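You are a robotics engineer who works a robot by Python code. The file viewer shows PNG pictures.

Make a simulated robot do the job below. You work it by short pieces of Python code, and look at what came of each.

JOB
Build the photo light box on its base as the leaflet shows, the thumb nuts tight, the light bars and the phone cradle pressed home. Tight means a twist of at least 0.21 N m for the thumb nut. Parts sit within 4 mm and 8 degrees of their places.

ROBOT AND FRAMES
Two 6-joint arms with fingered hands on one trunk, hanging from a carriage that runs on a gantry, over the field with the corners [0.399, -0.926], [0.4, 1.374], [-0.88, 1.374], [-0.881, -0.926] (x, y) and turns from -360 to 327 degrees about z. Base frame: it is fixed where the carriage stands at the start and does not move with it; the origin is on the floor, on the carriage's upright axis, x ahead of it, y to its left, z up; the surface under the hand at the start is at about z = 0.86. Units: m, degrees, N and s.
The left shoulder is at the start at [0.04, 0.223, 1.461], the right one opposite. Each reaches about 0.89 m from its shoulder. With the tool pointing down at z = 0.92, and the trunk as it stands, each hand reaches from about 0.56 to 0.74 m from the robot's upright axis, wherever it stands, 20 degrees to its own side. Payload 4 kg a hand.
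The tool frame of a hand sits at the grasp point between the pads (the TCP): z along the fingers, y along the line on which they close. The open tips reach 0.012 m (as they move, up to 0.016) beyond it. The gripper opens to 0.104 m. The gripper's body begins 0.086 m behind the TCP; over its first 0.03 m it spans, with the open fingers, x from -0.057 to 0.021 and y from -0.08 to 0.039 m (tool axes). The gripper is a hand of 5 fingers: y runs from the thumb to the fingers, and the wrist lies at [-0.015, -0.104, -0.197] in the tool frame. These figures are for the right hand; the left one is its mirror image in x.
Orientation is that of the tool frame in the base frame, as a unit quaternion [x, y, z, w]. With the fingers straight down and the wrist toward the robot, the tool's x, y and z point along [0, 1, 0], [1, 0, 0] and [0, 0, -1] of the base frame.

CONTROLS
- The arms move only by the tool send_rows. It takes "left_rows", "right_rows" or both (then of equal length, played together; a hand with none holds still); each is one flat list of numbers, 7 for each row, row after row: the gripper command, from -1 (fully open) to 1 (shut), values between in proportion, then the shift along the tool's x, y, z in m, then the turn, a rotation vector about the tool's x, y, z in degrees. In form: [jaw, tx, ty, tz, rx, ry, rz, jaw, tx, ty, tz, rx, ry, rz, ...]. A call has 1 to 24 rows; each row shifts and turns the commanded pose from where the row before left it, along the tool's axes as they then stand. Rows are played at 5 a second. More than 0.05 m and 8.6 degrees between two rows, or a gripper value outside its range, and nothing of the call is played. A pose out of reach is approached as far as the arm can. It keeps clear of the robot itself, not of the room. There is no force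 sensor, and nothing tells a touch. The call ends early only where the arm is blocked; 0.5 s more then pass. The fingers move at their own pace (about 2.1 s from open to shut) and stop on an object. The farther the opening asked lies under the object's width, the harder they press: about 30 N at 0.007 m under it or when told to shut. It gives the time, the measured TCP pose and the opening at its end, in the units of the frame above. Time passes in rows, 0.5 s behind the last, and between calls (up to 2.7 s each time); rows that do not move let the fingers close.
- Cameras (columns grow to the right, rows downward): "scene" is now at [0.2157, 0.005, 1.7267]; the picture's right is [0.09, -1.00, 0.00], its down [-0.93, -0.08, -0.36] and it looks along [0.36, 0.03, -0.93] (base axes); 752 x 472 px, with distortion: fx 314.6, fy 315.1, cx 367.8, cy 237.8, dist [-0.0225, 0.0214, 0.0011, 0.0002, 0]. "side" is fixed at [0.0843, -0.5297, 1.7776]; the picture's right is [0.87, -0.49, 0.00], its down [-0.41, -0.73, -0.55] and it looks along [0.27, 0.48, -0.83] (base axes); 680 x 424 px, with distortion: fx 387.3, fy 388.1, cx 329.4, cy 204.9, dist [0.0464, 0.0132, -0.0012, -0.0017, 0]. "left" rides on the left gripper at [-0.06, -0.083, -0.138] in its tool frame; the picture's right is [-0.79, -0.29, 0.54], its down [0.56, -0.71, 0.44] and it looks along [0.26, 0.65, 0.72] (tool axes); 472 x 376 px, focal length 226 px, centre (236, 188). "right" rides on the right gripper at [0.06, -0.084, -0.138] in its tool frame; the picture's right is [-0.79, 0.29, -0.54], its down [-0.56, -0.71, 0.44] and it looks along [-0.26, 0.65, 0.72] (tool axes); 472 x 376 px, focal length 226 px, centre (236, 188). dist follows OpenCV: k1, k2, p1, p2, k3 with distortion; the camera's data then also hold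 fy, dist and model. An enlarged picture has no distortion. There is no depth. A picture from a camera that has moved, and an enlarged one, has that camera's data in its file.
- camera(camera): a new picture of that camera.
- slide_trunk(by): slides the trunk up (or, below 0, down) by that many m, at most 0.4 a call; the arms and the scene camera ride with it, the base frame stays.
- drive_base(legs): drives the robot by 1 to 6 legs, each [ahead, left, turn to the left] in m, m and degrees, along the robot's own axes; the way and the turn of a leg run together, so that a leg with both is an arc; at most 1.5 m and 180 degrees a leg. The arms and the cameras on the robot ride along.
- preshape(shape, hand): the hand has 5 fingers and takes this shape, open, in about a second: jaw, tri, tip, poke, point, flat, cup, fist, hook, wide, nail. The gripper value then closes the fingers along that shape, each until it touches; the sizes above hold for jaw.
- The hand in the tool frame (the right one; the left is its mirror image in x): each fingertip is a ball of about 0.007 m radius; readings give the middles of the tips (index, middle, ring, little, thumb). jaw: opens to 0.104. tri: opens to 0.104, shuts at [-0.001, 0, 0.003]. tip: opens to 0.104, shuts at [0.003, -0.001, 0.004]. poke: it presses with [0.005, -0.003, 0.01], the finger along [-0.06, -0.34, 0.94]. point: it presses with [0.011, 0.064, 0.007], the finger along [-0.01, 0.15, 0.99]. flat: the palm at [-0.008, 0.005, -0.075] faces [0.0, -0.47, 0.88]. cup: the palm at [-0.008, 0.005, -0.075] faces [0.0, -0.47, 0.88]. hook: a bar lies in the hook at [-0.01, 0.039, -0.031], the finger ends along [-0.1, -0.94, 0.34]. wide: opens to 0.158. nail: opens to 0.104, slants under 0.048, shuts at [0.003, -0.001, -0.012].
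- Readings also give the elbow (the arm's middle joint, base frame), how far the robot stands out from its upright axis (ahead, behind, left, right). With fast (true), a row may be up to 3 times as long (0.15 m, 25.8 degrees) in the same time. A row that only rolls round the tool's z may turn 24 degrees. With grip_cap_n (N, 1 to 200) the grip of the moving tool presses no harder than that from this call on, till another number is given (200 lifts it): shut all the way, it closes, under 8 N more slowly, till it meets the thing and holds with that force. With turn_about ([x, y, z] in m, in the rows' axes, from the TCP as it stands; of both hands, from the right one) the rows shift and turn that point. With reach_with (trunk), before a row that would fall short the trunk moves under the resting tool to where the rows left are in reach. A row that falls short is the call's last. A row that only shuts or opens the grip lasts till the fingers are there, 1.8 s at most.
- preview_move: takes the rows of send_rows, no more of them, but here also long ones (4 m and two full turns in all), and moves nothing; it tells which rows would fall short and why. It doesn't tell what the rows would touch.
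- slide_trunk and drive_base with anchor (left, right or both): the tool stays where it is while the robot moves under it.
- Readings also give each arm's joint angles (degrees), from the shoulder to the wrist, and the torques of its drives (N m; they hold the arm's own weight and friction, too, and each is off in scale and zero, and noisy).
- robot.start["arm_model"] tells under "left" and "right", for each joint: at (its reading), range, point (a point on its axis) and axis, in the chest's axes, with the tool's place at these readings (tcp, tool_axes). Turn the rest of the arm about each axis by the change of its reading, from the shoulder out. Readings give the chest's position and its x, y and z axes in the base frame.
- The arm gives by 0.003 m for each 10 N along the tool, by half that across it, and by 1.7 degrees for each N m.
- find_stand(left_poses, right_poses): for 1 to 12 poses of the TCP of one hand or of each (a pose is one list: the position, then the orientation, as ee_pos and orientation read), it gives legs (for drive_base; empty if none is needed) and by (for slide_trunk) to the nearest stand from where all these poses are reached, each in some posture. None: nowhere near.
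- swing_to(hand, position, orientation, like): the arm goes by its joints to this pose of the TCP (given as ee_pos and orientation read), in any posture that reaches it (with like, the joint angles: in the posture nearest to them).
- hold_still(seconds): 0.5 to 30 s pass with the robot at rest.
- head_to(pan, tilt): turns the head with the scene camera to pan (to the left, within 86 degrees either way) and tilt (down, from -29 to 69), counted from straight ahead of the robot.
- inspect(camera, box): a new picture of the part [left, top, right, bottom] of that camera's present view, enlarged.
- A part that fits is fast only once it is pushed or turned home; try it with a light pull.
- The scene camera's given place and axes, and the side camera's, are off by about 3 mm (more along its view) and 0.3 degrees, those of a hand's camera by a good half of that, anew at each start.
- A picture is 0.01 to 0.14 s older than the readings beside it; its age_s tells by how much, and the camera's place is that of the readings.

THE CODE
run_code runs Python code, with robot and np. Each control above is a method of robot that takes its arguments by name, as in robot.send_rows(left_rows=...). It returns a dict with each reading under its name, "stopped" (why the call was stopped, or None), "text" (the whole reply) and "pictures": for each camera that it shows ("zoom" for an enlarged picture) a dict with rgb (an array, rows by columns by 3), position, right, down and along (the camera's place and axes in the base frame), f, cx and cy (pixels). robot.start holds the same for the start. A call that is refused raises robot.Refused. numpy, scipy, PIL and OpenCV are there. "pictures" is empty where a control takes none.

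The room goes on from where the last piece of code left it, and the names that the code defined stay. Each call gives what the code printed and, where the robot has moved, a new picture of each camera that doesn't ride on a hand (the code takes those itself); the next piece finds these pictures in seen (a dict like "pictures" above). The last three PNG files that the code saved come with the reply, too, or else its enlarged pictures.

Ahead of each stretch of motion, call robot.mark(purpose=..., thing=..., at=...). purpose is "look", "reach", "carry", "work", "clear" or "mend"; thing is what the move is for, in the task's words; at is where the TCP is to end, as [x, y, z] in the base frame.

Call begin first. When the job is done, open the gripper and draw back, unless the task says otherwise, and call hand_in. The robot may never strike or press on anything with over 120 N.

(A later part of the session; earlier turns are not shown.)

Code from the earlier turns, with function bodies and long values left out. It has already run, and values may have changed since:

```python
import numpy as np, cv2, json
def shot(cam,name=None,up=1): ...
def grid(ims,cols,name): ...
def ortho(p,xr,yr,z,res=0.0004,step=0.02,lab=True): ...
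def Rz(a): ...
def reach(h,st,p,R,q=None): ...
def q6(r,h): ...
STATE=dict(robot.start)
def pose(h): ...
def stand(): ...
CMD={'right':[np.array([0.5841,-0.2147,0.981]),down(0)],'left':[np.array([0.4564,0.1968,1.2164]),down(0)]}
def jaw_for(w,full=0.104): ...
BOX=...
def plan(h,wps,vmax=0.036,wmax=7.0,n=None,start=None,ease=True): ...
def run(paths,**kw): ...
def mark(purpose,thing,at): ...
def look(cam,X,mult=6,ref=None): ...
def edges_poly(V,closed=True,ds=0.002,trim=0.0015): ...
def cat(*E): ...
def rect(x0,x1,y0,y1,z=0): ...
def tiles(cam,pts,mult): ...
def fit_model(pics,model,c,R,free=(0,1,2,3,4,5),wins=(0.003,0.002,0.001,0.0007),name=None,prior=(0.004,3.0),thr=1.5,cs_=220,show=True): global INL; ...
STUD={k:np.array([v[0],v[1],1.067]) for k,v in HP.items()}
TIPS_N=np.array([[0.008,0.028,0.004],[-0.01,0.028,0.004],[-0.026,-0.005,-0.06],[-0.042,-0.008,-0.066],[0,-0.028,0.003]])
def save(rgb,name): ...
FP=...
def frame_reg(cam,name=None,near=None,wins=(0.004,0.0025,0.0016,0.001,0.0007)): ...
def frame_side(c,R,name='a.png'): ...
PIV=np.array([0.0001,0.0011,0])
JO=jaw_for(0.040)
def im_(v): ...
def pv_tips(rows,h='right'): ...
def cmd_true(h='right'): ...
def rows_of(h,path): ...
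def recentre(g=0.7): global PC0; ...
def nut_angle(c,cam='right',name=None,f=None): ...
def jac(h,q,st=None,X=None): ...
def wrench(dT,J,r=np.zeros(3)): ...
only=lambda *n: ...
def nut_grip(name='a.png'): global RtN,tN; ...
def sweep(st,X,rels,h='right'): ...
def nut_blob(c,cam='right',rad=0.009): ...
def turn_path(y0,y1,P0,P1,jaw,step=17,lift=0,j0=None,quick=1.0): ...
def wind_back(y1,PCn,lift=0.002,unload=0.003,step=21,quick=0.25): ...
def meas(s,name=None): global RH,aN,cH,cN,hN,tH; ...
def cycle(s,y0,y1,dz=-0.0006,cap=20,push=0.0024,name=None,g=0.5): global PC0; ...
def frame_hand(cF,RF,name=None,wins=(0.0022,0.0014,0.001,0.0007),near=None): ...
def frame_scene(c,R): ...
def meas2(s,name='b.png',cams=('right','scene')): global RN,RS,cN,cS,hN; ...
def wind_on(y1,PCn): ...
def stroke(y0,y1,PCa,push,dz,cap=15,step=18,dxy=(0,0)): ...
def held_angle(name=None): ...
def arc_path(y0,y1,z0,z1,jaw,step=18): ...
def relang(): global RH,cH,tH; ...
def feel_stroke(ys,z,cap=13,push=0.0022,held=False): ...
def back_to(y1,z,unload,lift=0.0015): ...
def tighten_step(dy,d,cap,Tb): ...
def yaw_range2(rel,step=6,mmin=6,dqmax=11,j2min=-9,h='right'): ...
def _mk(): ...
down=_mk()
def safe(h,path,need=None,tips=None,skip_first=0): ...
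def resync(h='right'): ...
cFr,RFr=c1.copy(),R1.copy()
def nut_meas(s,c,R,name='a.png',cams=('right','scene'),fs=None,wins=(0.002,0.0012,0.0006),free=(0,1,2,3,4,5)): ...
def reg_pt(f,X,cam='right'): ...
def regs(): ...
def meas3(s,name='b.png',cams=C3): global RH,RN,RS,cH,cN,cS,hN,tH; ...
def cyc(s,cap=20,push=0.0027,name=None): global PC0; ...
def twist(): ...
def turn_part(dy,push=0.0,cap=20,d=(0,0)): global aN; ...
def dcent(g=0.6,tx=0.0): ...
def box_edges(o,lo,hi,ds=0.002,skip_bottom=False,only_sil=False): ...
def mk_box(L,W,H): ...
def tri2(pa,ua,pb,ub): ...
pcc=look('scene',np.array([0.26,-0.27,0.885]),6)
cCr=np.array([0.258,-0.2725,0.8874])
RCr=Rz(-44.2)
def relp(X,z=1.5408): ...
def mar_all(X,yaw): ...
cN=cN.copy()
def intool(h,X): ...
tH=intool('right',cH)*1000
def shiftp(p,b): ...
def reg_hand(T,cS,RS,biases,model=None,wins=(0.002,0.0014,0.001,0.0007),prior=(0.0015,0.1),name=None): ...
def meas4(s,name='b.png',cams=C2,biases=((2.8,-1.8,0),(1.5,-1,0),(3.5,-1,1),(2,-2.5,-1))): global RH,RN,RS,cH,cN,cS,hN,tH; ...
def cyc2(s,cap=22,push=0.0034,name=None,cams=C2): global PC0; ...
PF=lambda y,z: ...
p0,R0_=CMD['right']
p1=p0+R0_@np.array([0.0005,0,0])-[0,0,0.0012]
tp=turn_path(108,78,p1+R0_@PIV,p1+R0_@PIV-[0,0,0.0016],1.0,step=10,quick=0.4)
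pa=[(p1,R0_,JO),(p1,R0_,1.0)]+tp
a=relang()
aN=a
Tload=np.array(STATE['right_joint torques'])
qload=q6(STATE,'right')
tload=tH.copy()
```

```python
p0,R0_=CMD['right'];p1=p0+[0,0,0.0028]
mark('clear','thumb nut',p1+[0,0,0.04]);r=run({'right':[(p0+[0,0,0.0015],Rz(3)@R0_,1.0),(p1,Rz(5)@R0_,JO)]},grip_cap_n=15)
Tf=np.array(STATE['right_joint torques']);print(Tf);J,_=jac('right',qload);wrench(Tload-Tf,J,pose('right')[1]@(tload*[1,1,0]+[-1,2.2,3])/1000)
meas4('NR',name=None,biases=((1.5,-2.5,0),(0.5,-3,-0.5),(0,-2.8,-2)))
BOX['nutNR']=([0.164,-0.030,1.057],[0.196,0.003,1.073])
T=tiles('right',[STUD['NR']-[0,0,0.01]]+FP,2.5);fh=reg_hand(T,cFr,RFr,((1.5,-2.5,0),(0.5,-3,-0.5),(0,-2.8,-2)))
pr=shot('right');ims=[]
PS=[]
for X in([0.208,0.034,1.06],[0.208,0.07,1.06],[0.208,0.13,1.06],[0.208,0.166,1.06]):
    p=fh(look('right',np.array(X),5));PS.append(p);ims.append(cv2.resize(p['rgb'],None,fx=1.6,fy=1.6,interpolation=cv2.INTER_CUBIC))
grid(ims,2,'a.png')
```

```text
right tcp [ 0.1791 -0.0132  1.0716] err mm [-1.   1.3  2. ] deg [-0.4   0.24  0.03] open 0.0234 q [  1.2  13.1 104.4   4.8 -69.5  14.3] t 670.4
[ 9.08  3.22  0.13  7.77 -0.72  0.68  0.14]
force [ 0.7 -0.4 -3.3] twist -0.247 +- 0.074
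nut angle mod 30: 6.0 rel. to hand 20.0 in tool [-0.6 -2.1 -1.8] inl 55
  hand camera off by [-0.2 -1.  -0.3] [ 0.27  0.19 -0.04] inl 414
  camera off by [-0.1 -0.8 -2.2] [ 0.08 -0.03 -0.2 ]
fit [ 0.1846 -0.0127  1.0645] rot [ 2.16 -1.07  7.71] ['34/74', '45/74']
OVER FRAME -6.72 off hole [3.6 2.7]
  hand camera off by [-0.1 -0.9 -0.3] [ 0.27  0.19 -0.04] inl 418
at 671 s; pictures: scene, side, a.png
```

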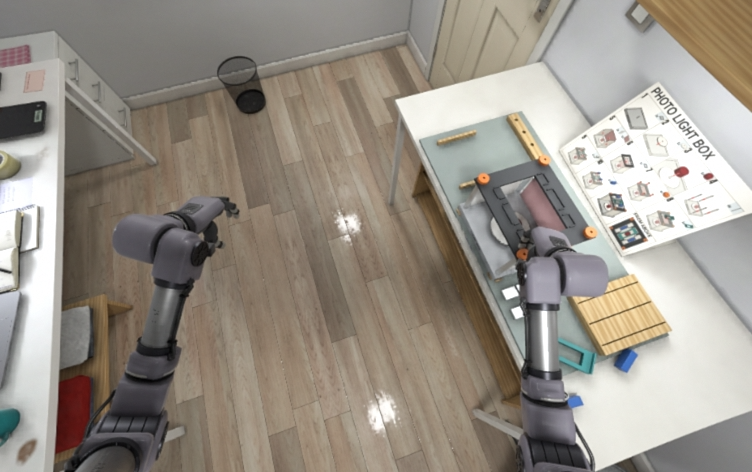

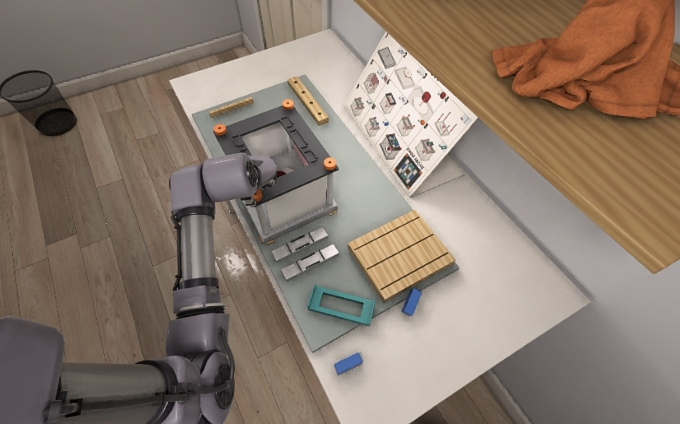

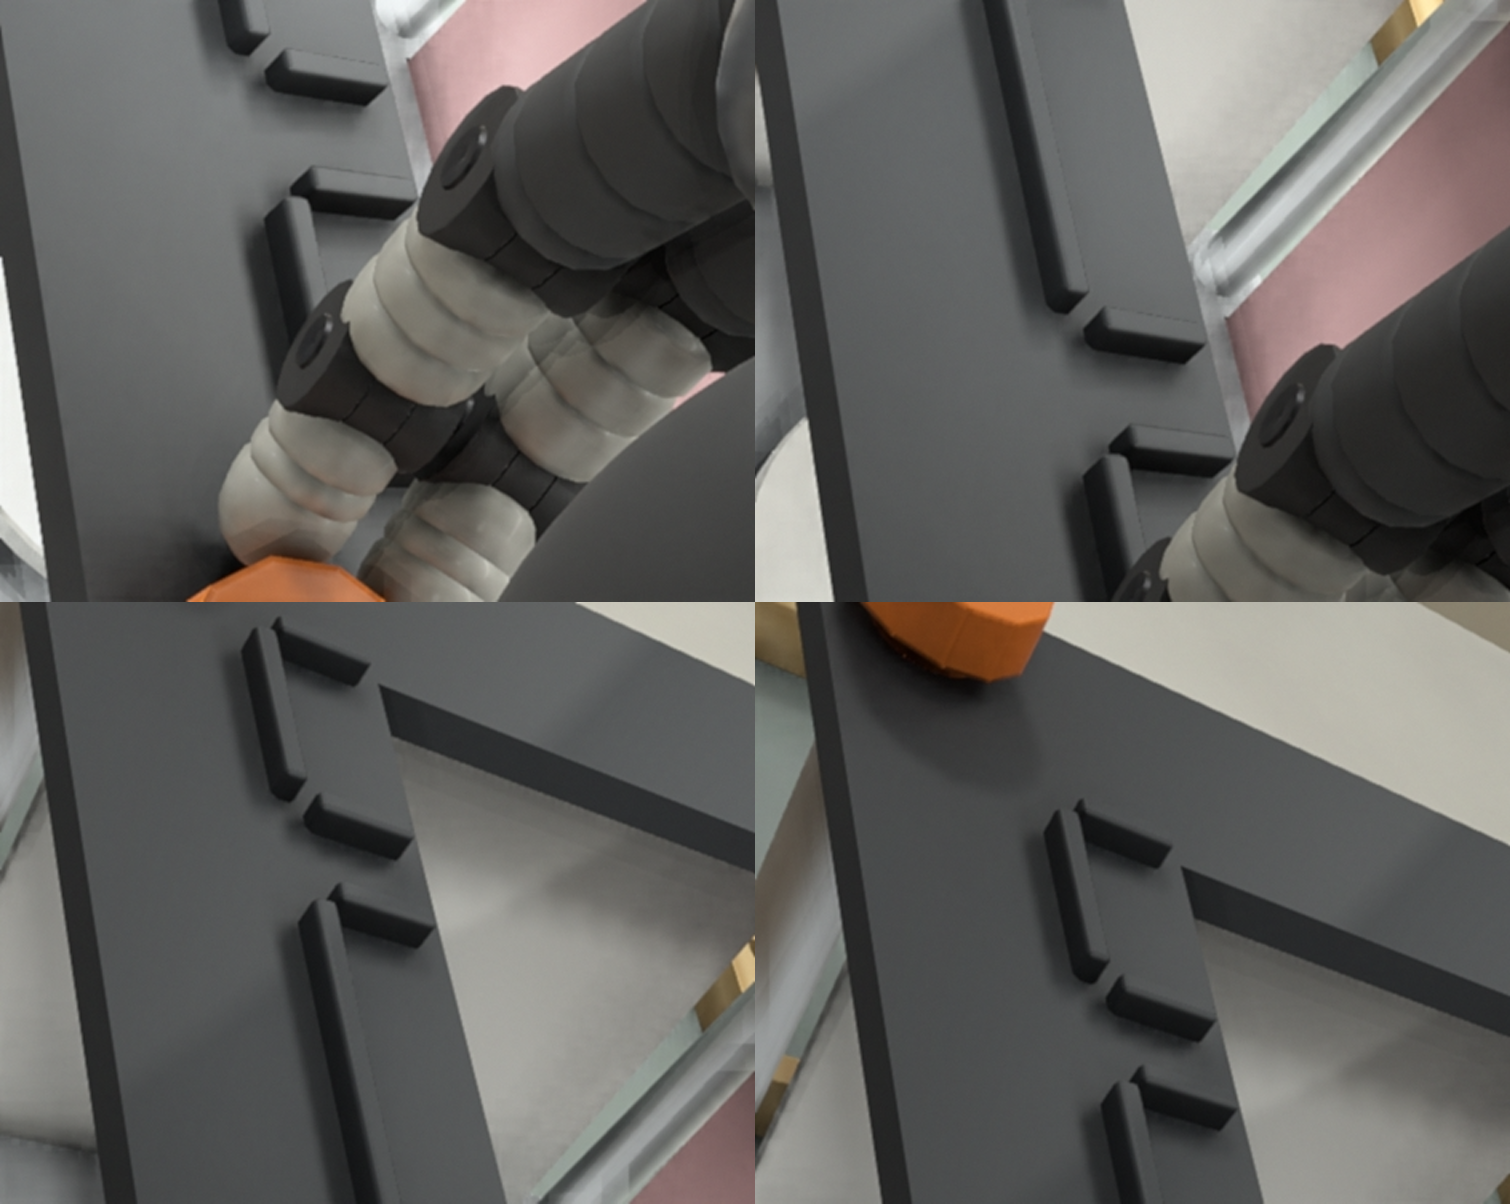

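```python
ims=[ortho(PS[1],(0.19,0.225),(0.035,0.095),z,res=0.0001,step=0.005) for z in(1.0572,1.0632)]+[ortho(PS[2],(0.19,0.225),(0.12,0.19),z,res=0.0001,step=0.005) for z in(1.0572,1.0632)]
ims=[np.clip((i.astype(float)-15)*2.4,0,255).astype(np.uint8) for i in ims]
grid(ims,2,'a.png');print(cFr)
```

```text
[0.2764 0.1    1.0572]
at 671 s; pictures: a.png
```

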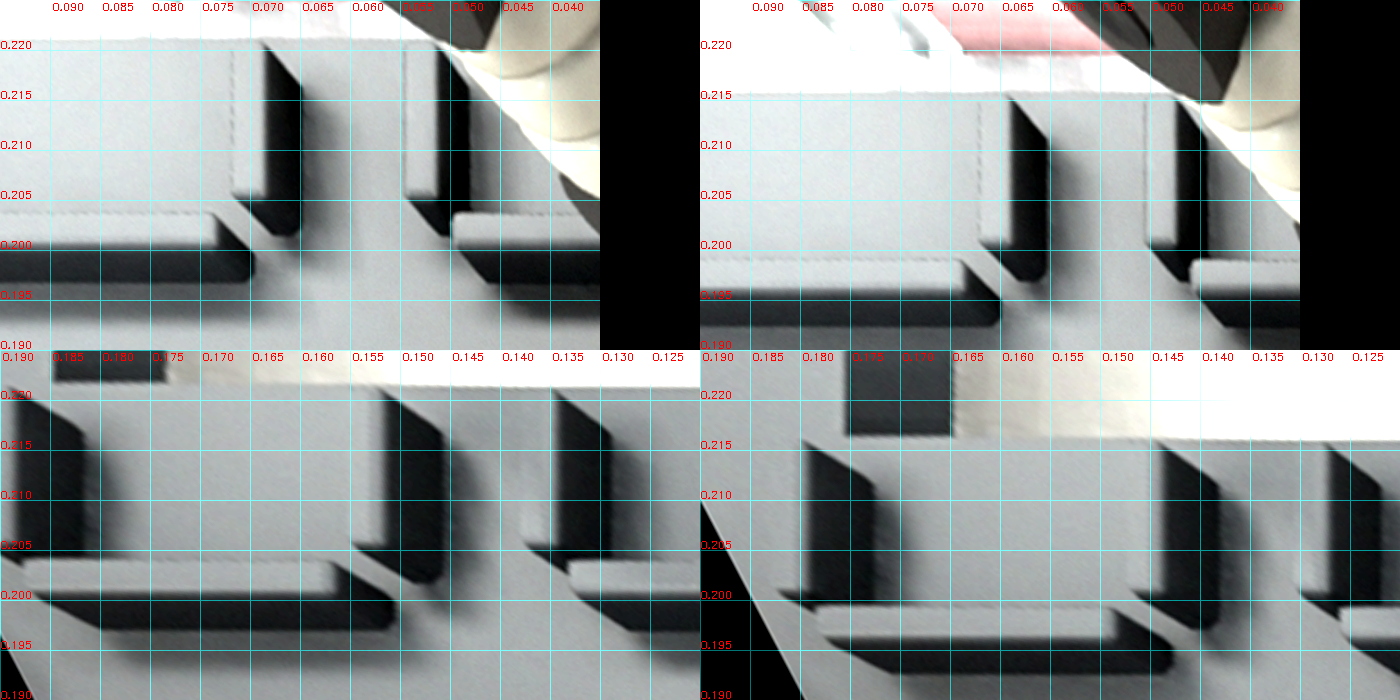

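```python
def mk_cradle(L=0.148,W=0.058,H=0.013,lt=0.003,lh=0.010,wl=0.100,ww=0.036):
    def m(o,k):
        E=[]
        for sy in(1,-1):
            E.append(edges_poly([[-L/2+lt+0.004,sy*W/2,0],[L/2-lt-0.004,sy*W/2,0]],False,0.003,0.002))
            if sy*o[1]>W/2:E.append(edges_poly([[-L/2,sy*W/2,-H],[L/2,sy*W/2,-H]],False,0.003,0.002))
        for sx in(1,-1):
            out=sx*o[0]>L/2
            E.append(edges_poly([[sx*L/2,-W/2,-H if out else lh],[sx*L/2,W/2,-H if out else lh]],False,0.002,0.002))
            if out:E.append(edges_poly([[sx*(L/2-lt),-W/2,lh],[sx*(L/2-lt),W/2,lh]],False,0.002,0.002))
        E.append(edges_poly(rect(-wl/2,wl/2,-ww/2,ww/2),True,0.003,0.002))
        return cat(*E)
    return m
def best_size(pics,mk,base,grid_,c,R,free=(0,1,2,5),rounds=2):
    cur=dict(base)
    for _ in range(rounds):
        for k,vals in grid_.items():
            rs=[]
            for v in vals:
                kw=dict(cur);kw[k]=v;c2,R2=fit_model(pics,mk(**kw),c,R,free=free,wins=(0.0015,0.0008,0.0005),prior=(0.002,2),show=False)
                n=sum(len(mk(**kw)(R2.T@(p['position']-c2),0)[0]) for p in pics);rs.append((INL/n,v,c2,R2))
            b=max(rs,key=lambda r:r[0]);cur[k]=b[1];c,R=b[2],b[3]
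            if _==rounds-1:print(k,[(round(r[1]*1000,1),round(r[0],2)) for r in rs])
    return cur,c,R
pcs=look('side',cCr,6)
sz,cCr,RCr=best_size([pcs,pcc],mk_cradle,{},{'W':[0.057,0.058,0.059,0.060],'L':[0.147,0.148,0.149,0.150],'H':[0.011,0.012,0.013,0.014],'lh':[0.008,0.009,0.010,0.011],'ww':[0.035,0.036,0.037],'wl':[0.099,0.1,0.101],'lt':[0.002,0.003,0.004]},cCr,RCr)
m_crad=mk_cradle(**sz);print(sz)
cCr,RCr=fit_model([pcs,pcc],m_crad,cCr,RCr,free=(0,1,2,5),wins=(0.001,0.0006),name='a.png')
```

```text
W [(57.0, np.float64(0.58)), (58.0, np.float64(0.64)), (59.0, np.float64(0.53)), (60.0, np.float64(0.49))]
L [(147.0, np.float64(0.45)), (148.0, np.float64(0.56)), (149.0, np.float64(0.64)), (150.0, np.float64(0.55))]
H [(11.0, np.float64(0.52)), (12.0, np.float64(0.57)), (13.0, np.float64(0.63)), (14.0, np.float64(0.61))]
lh [(8.0, np.float64(0.55)), (9.0, np.float64(0.6)), (10.0, np.float64(0.64)), (11.0, np.float64(0.62))]
ww [(35.0, np.float64(0.53)), (36.0, np.float64(0.64)), (37.0, np.float64(0.6))]
wl [(99.0, np.float64(0.58)), (100.0, np.float64(0.64)), (101.0, np.float64(0.63))]
lt [(2.0, np.float64(0.63)), (3.0, np.float64(0.65)), (4.0, np.float64(0.63))]
{'W': 0.058, 'L': 0.149, 'H': 0.013, 'lh': 0.01, 'ww': 0.036, 'wl': 0.1, 'lt': 0.003}
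fit [ 0.2582 -0.2719  0.8874] rot [  0.     0.   -44.23] ['273/283', '108/312']
at 671 s; pictures: a.png
```

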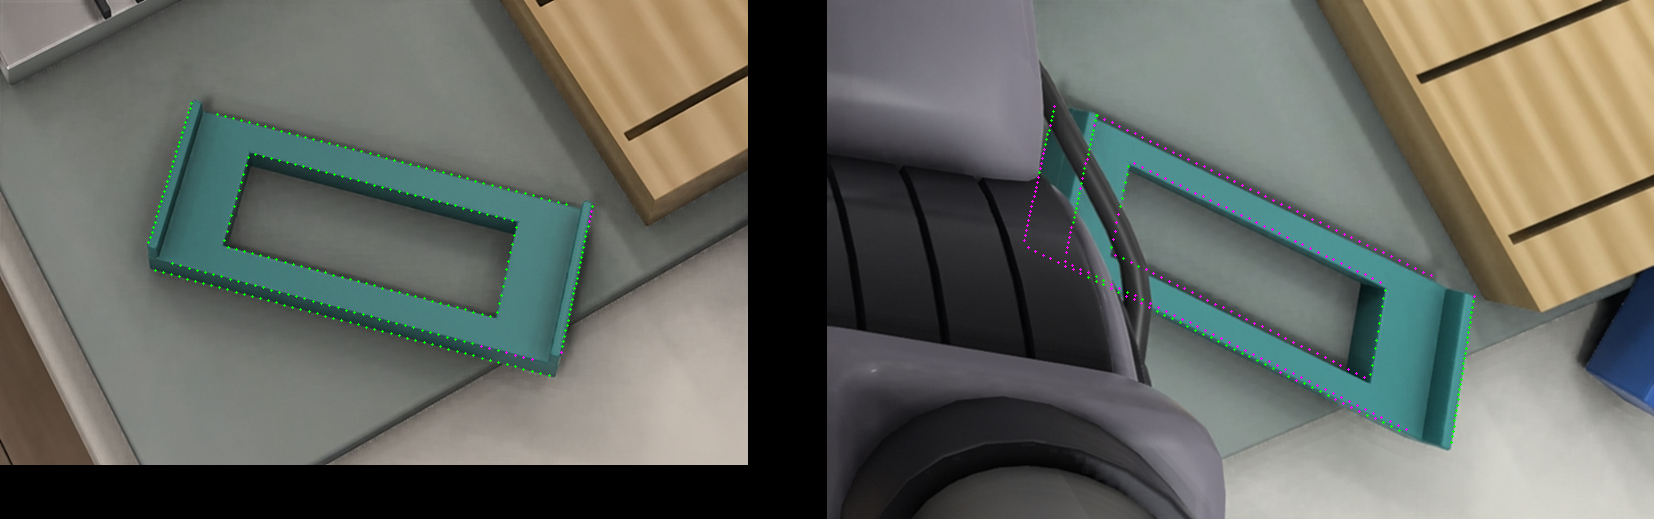

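```python
p0,R0_=CMD['right'];Rg=down(45.8);pg=np.r_[cCr[:2],0.8845]
ph=pg+[0,0,0.04];JW=jaw_for(0.078)
pa=[(p0,R0_,JO)]+plan('right',[(p0+[0,0,0.035],R0_,JO),([0.21,-0.10,1.09],down(52),jaw_for(0.055)),([0.25,-0.23,0.99],Rg,JW),(ph,Rg,JW)])
safe('right',pa,skip_first=4,tips=TIPS_N);print(robot.preview_move(right_rows=rows_of('right',pa))['text'][:100])
print([(w[0].round(3).tolist()) for w in pa[:6]])
print(reach('right',stand(),pg,Rg))
hh=robot.hold_still if False else None
print(np.array(STATE['right_fingertips'])[[0,1,4]])
save(look('right',cN,4)['rgb'],'a.png')
```

```text
16 rows, margin 28.3 step 8.0 {'shelf': (0.256, 'shelf', 'wmotor', 8), 'leaf': (0.336, 'leaf0', 'f1', 12), 'box': (0.015, 'nutNR', 'f0', 5), 'low': (0.037, 'table', 'f0', 15)} end [-31.  36.  87.   8. -24.  42.]
every row is in reach
right fingertips at the last pose, as now bent (base frame): [[0.269, -0.25, 0
[[0.18, -0.014, 1.07], [0.18, -0.014, 1.076], [0.18, -0.014, 1.092], [0.18, -0.014, 1.104], [0.184, -0.024, 1.103], [0.196, -0.058, 1.098]]
(40.537586467083045, array([-25.4624,  31.0826,  78.0266,  11.0769, -19.7873,  33.1698]))
[[ 0.0081  0.0194  0.0041]
 [-0.0106  0.0186  0.0033]
 [ 0.0007 -0.0211  0.0031]]
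at 671 s; pictures: scene, side, a.png
```

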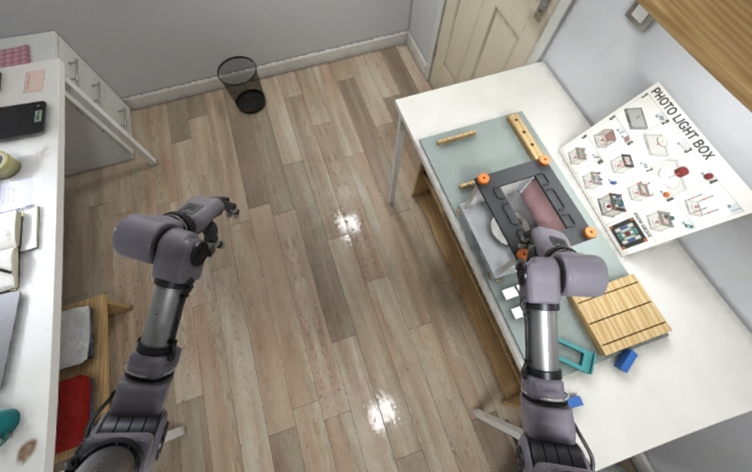

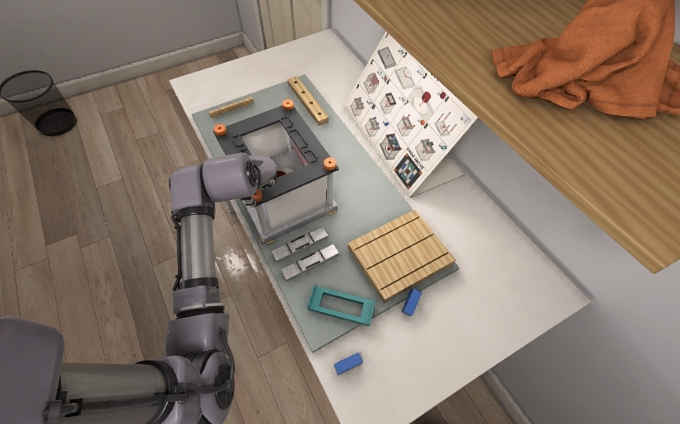

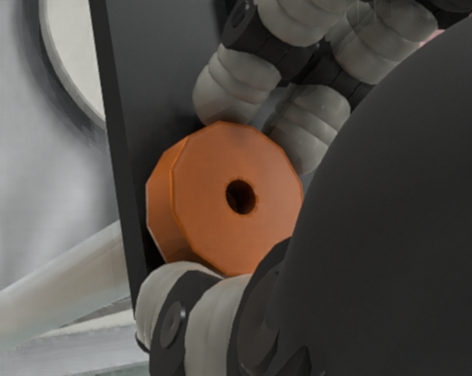

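```python
r=run({'right':[(p0,R0_,jaw_for(0.045))]});Tf=np.array(STATE['right_joint torques']);print(Tf,STATE['right_fingertips'])
wrench(Tload-Tf,J,pose('right')[1]@(tload*[1,1,0]+[-1,2.2,3])/1000)
assert STATE['right_fingertips'][4][1]<-0.025
held_angle()
pa=plan('right',[(p0+[0,0,0.035],R0_),([0.21,-0.10,1.09],down(52),jaw_for(0.055)),([0.25,-0.23,0.99],Rg,JW),(ph,Rg,JW)])
safe('right',pa,skip_first=3,tips=TIPS_N)
mark('reach','phone cradle',pg);r=run({'right':pa});assert not r['stopped']
T=tiles('right',[cCr+RCr@np.array(v) for v in([0,0,0],[0.06,0,0],[-0.06,0,0])],2.2)
cCh,RCh=fit_model(T,m_crad,cCr,RCr,free=(0,1,2,5),wins=(0.004,0.002,0.001,0.0006),name='a.png')
print((intool('right',cCh)*1000).round(1),STATE['right_fingertips'])
```

```text
right tcp [ 0.1786 -0.0128  1.0719] err mm [-1.5  1.7  2.3] deg [-0.19  0.18 -0.19] open 0.0457 q [  1.2  13.  104.4   4.7 -69.5  14.4] t 671.3
[ 8.52  3.94  0.35  7.98 -0.89  0.69  0.01] [[0.0079, 0.0299, 0.0044], [-0.0105, 0.0296, 0.0047], [-0.0263, -0.0068, -0.056], [-0.0427, -0.0091, -0.0619], [-0.0005, -0.0317, 0.0035]]
force [ 0.1  0.4 -3.6] twist -0.367 +- 0.074
nut angle mod 30: 6.0 rel. to hand 19.8 in tool [-0.7 -2.5 -1.3] inl 65
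15 rows, margin 28.3 step 8.0 {'shelf': (0.256, 'shelf', 'wmotor', 7), 'leaf': (0.336, 'leaf0', 'f1', 11), 'box': (0.015, 'nutNR', 'f0', 4), 'low': (0.037, 'table', 'f0', 14)} end [-31.  36.  87.   8. -24.  42.]
right tcp [ 0.2579 -0.2712  0.9251] err mm [-0.3  0.7  0.6] deg [-0.26 -0.02 -0.21] open 0.0757 q [-31.3  36.2  87.5   8.2 -24.   42.1] t 674.7
fit [ 0.2571 -0.2738  0.8875] rot [  0.    0.  -44.2] ['190/283']
[-0.3 -1.6 39.3] [[0.01, 0.0462, 0.0044], [-0.0097, 0.0456, 0.0037], [-0.0261, -0.0062, -0.0546], [-0.0427, -0.0091, -0.0619], [0.0, -0.0464, 0.0027]]
at 675 s; pictures: scene, side, a.png
```

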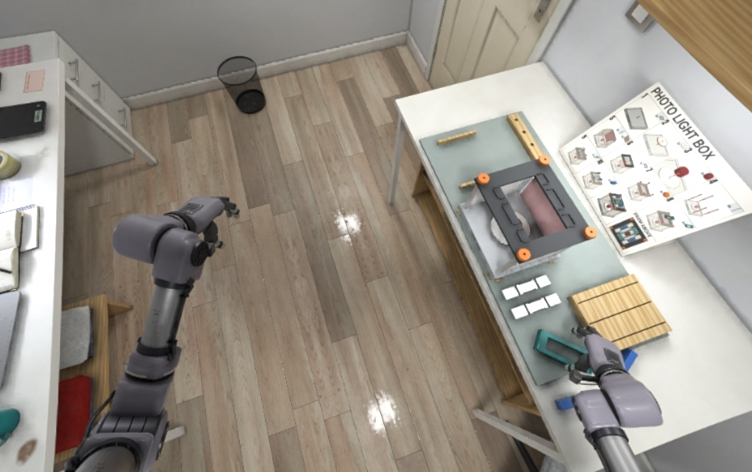

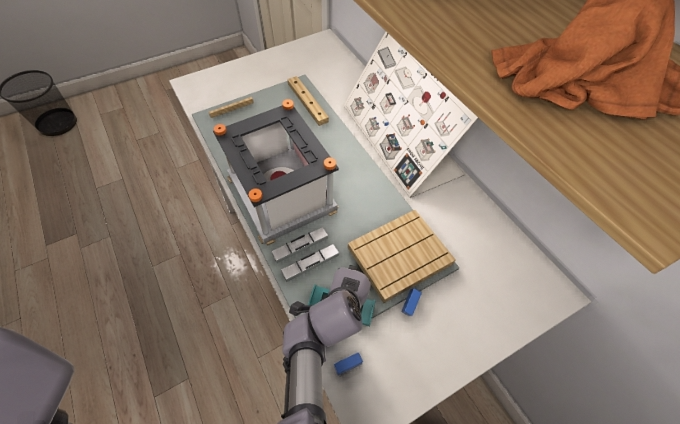

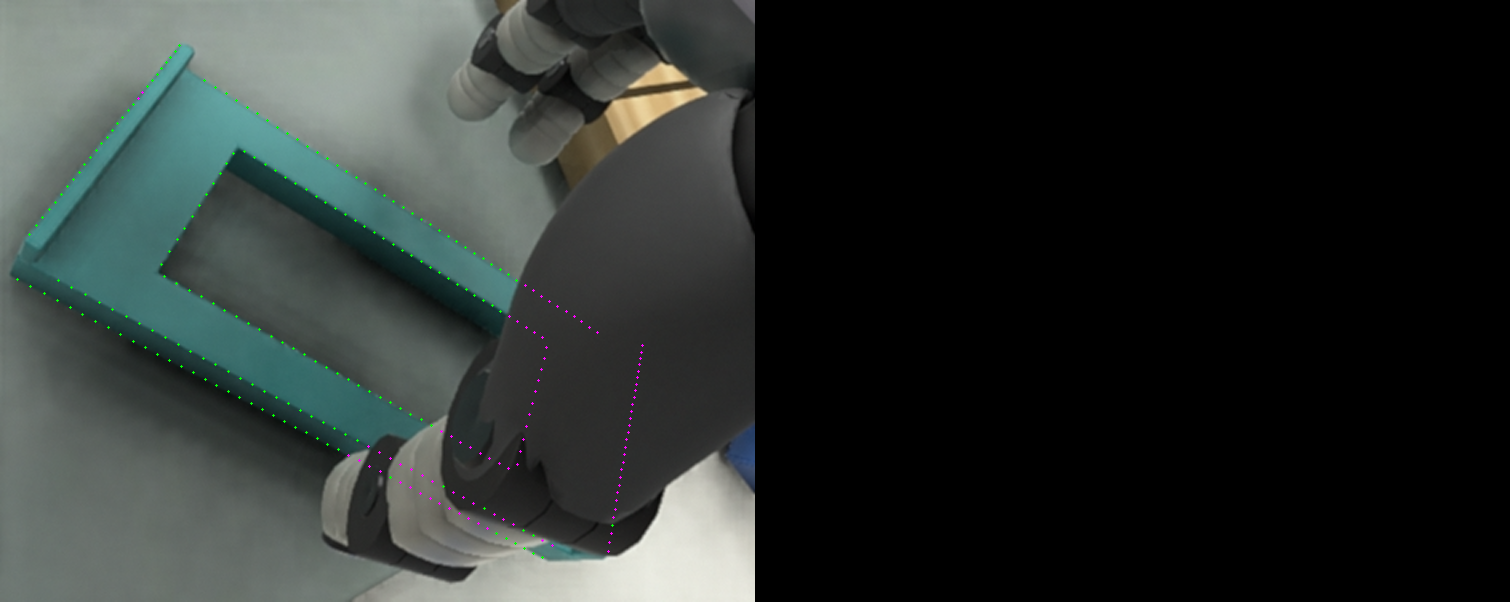

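```python
cS,RS=frame_side(cFr,RFr,name=None)
t=intool('right',cCh)*1000;p0,R0_=CMD['right'];p1=p0+R0_@((t-[-0.3,-1.2,-1.2])/1000)
pa=plan('right',[(p1,R0_,jaw_for(0.074))],n=4);safe('right',pa,need={'low':-0.005})
mark('reach','phone cradle',p1);r=run({'right':pa})
T=tiles('right',[cCr+RCr@np.array(v) for v in([-0.02,0,0],)],2.0)
cCh,RCh=fit_model(T,m_crad,cCh,RCh,free=(0,1,2,5),wins=(0.004,0.002,0.001,0.0006),name='a.png')
print((intool('right',cCh)*1000).round(1),STATE['right_fingertips'],STATE['right_joint torques'])
```

```text
fit [0.276  0.0997 1.0572] rot [0.   0.   0.12] ['143/378', '129/378', '163/378']
frame - base centre mm [-0.1  1.1] yaw 0.12
4 rows, margin 35.4 step 3.6 {'shelf': (0.314, 'shelf', 'wmotor', 0), 'leaf': (0.322, 'leaf0', 'f1', 0), 'box': (0.2, 'box', 'f0', 0), 'low': (-0.004, 'table', 'f0', 3)} end [-25.  31.  78.  11. -20.  33.]
right tcp [ 0.2575 -0.2721  0.8848] err mm [-0.4  0.1  0.8] deg [-0.26 -0.02 -0.21] open 0.0728 q [-25.8  31.2  78.3  10.7 -20.   33.7] t 675.9
fit [ 0.2567 -0.2745  0.8856] rot [  0.     0.   -44.36] ['174/283']
[-0.1 -0.9  0.4] [[0.0103, 0.0444, 0.0045], [-0.0104, 0.0447, 0.0039], [-0.0261, -0.0062, -0.0546], [-0.0427, -0.0091, -0.0619], [-0.0001, -0.0456, 0.0037]] [1.08, 9.06, -0.17, 4.92, -0.76, 0.65, 0.08]
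at 676 s; pictures: scene, side, a.png
```

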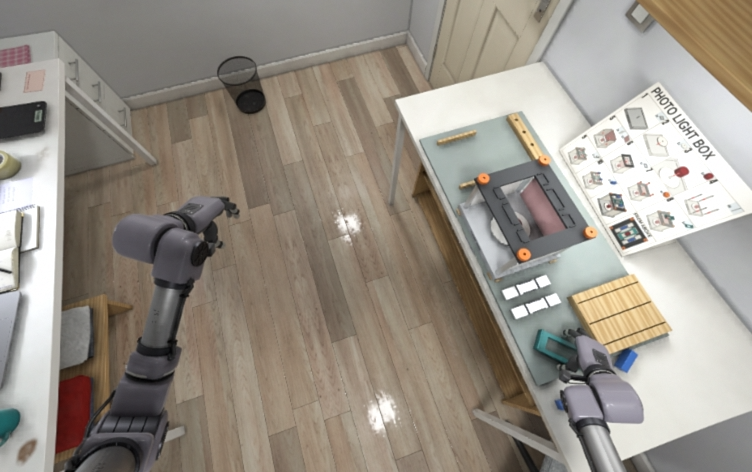

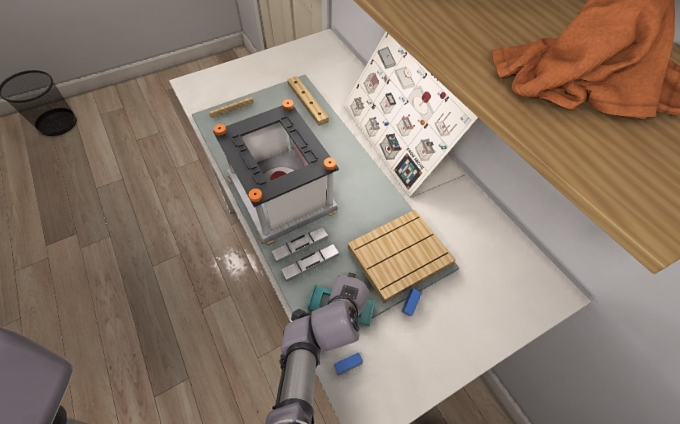

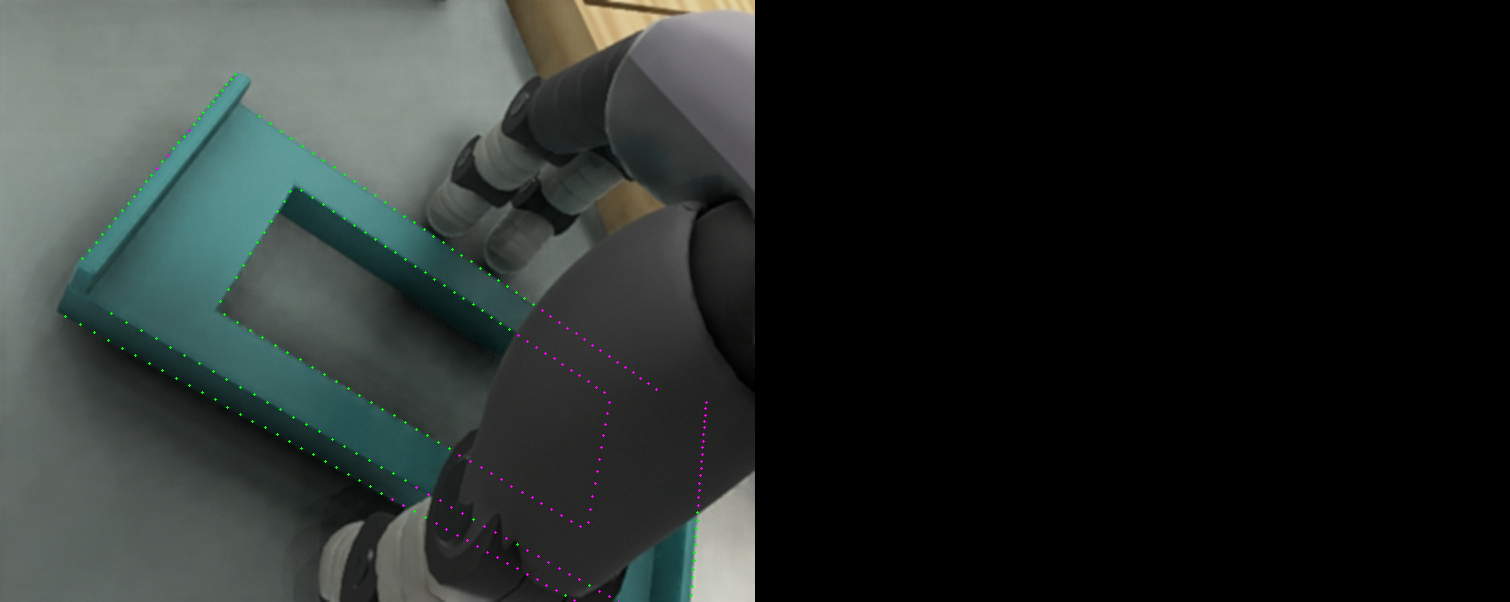

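```python
p0,R0_=CMD['right'];p1=p0-[0,0,0.0004]
r=run({'right':[(p1,R0_,jaw_for(0.064)),(p1,R0_,1.0)]},grip_cap_n=20)
T=tiles('right',[cCr+RCr@np.array(v) for v in([-0.02,0,0],)],2.0)
cCh,RCh=fit_model(T,m_crad,cCh,RCh,wins=(0.003,0.002,0.001,0.0006),name='a.png')
print((intool('right',cCh)*1000).round(1),STATE['right_fingertips'],STATE['right_joint torques'])
```

```text
right tcp [ 0.2577 -0.2722  0.8844] err mm [-0.2  0.   0.8] deg [-0.26 -0.02 -0.21] open 0.0498 q [-25.7  31.2  78.2  10.6 -19.9  33.7] t 677.8
fit [ 0.2559 -0.276   0.8861] rot [ -0.22   0.53 -43.51] ['167/283']
[-0.4 -2.7 -0.5] [[0.009, 0.0324, 0.0037], [-0.0097, 0.0343, 0.0047], [-0.026, -0.0068, -0.0619], [-0.0424, -0.0086, -0.0676], [-0.0012, -0.0341, 0.0027]] [1.23, 9.7, -0.33, 4.4, -0.75, 0.71, 0.04]
at 678 s; pictures: scene, side, a.png
```

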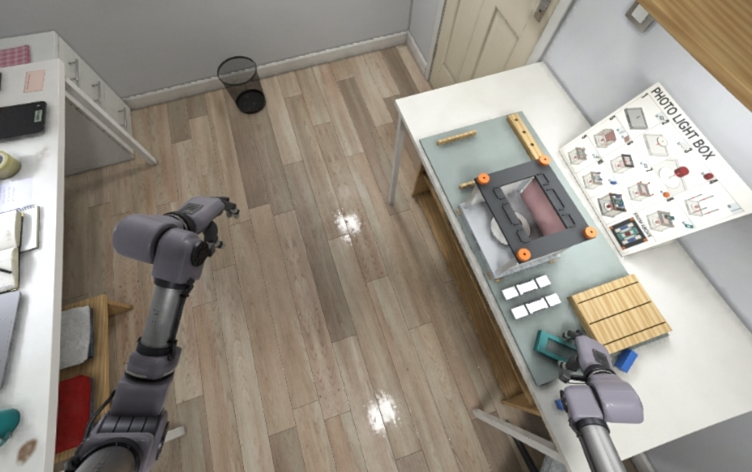

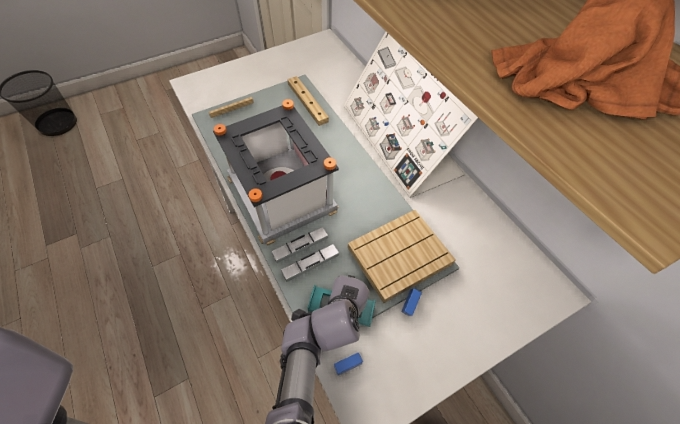

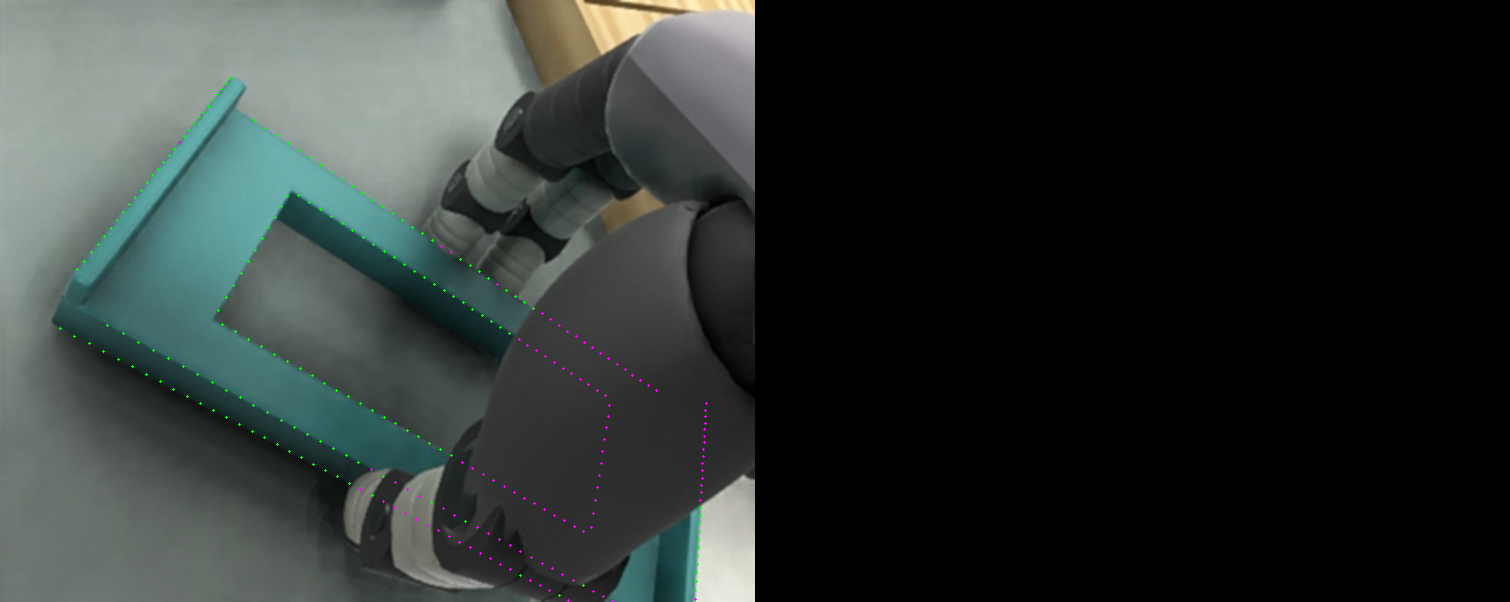

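```python
def held_clear(path,Pt,skip=('table','mat','rails','postrack')+tuple(k for k in BOX if k.startswith('post') or k in('w1','w2','pink')),first=0):
    """least clearance of held points Pt (tool frame) along a path"""
    best=(9,)
    for i,w in enumerate(path):
        if i<first:continue
        C=w[0]+Pt@w[1].T
        for k,(lo,hi) in BOX.items():
            if k in skip:continue
            d=np.linalg.norm(np.maximum(np.maximum(np.array(lo)-C,C-np.array(hi)),0),axis=1).min()
            if d<best[0]:best=(round(float(d),4),k,i)
    return best
def box_pts(t,Rt,L,W,H):return np.array([t+Rt@[x,y,z] for x in np.linspace(-L/2,L/2,11) for y in(-W/2,0,W/2) for z in(0,-H)])
tC=intool('right',cCh);RtC=pose('right')[1].T@RCh
p0,R0_=CMD['right'];yawC=90-(-43.51+90-45.6)+0.1;print(yawC)
Rg=down(yawC);cSeat=np.array([0.2762,0.0998,1.0572])
ph=cSeat+[0,0,0.013+0.014]-Rg@tC-[0,0,0.001]
pa=plan('right',[(p0+[0,0,0.035],R0_),([0.268,-0.185,1.06],down(62)),([0.276,-0.06,1.118],down(83)),([0.276,0.06,1.112],Rg),(ph,Rg)])
safe('right',pa,need={'low':-0.005});print(held_clear(pa,box_pts(tC,RtC,0.15,0.058,0.013)));print(robot.preview_move(right_rows=rows_of('right',pa))['text'][:100])
```

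```text
89.21
20 rows, margin 29.2 step 11.8 {'shelf': (0.133, 'shelf', 'wmotor', 15), 'leaf': (0.326, 'leaf0', 'f1', 5), 'box': (0.013, 'box', 'f1', 19), 'low': (-0.002, 'table', 'f1', 0)} end [ 33.  20.  63.  36. -67. -34.]
(0.0123, 'top', 19)
every row is in reach
right fingertips at the last pose, as now bent (base frame): [[0.267, 0.136, 1
at 678 s; pictures: scene, side
```

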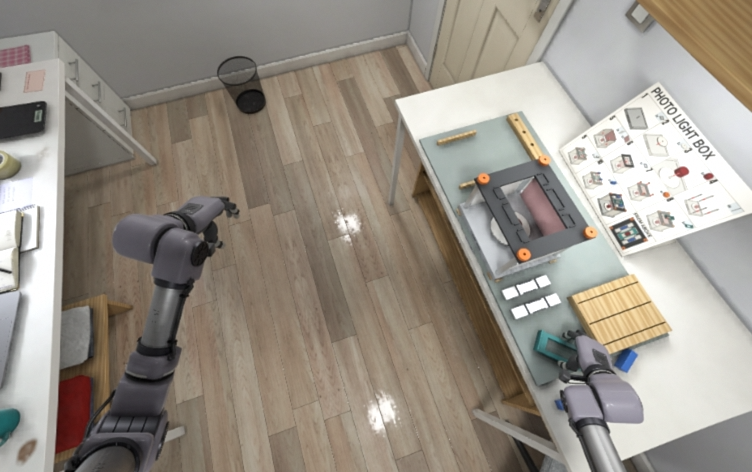

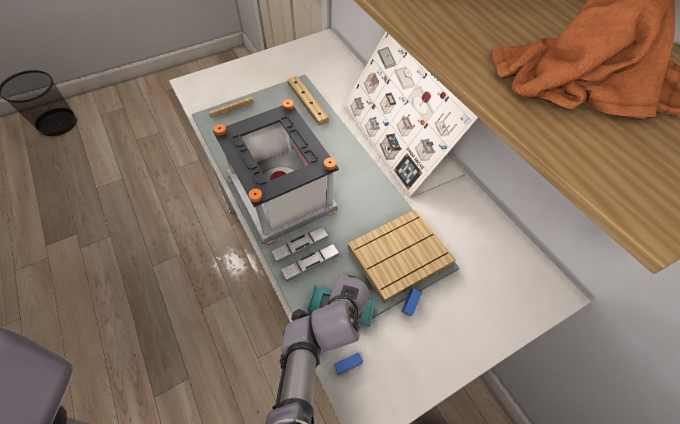

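```python
f2={c:frame_reg(c) for c in('scene','side')}
EMPTY={c:[f2[c](look(c,np.array(X),6)) for X in([0.21,0.1,1.06],[0.34,0.1,1.06])] for c in f2}
mark('carry','phone cradle',ph);r=run({'right':pa});assert not r['stopped']
pr=shot('right')
grid([cv2.resize(pr['rgb'],None,fx=1.6,fy=1.6),look('scene',cSeat,4)['rgb'],look('side',cSeat,4)['rgb']],2,'a.png')
```

```text
camera off by [-0.  -0.9 -2.1] [ 0.06 -0.03 -0.23]
  inliers 834
  camera off by [ 0.   1.  -1.6] [ 0.02  0.02 -0.19]
  inliers 963
right tcp [0.2764 0.1029 1.0841] err mm [0.5 0.4 1.4] deg [-0.23  0.23 -0.13] open 0.0493 q [ 33.7  19.6  63.2  36.3 -67.  -34.1] t 682.2
at 682 s; pictures: scene, side, a.png
```

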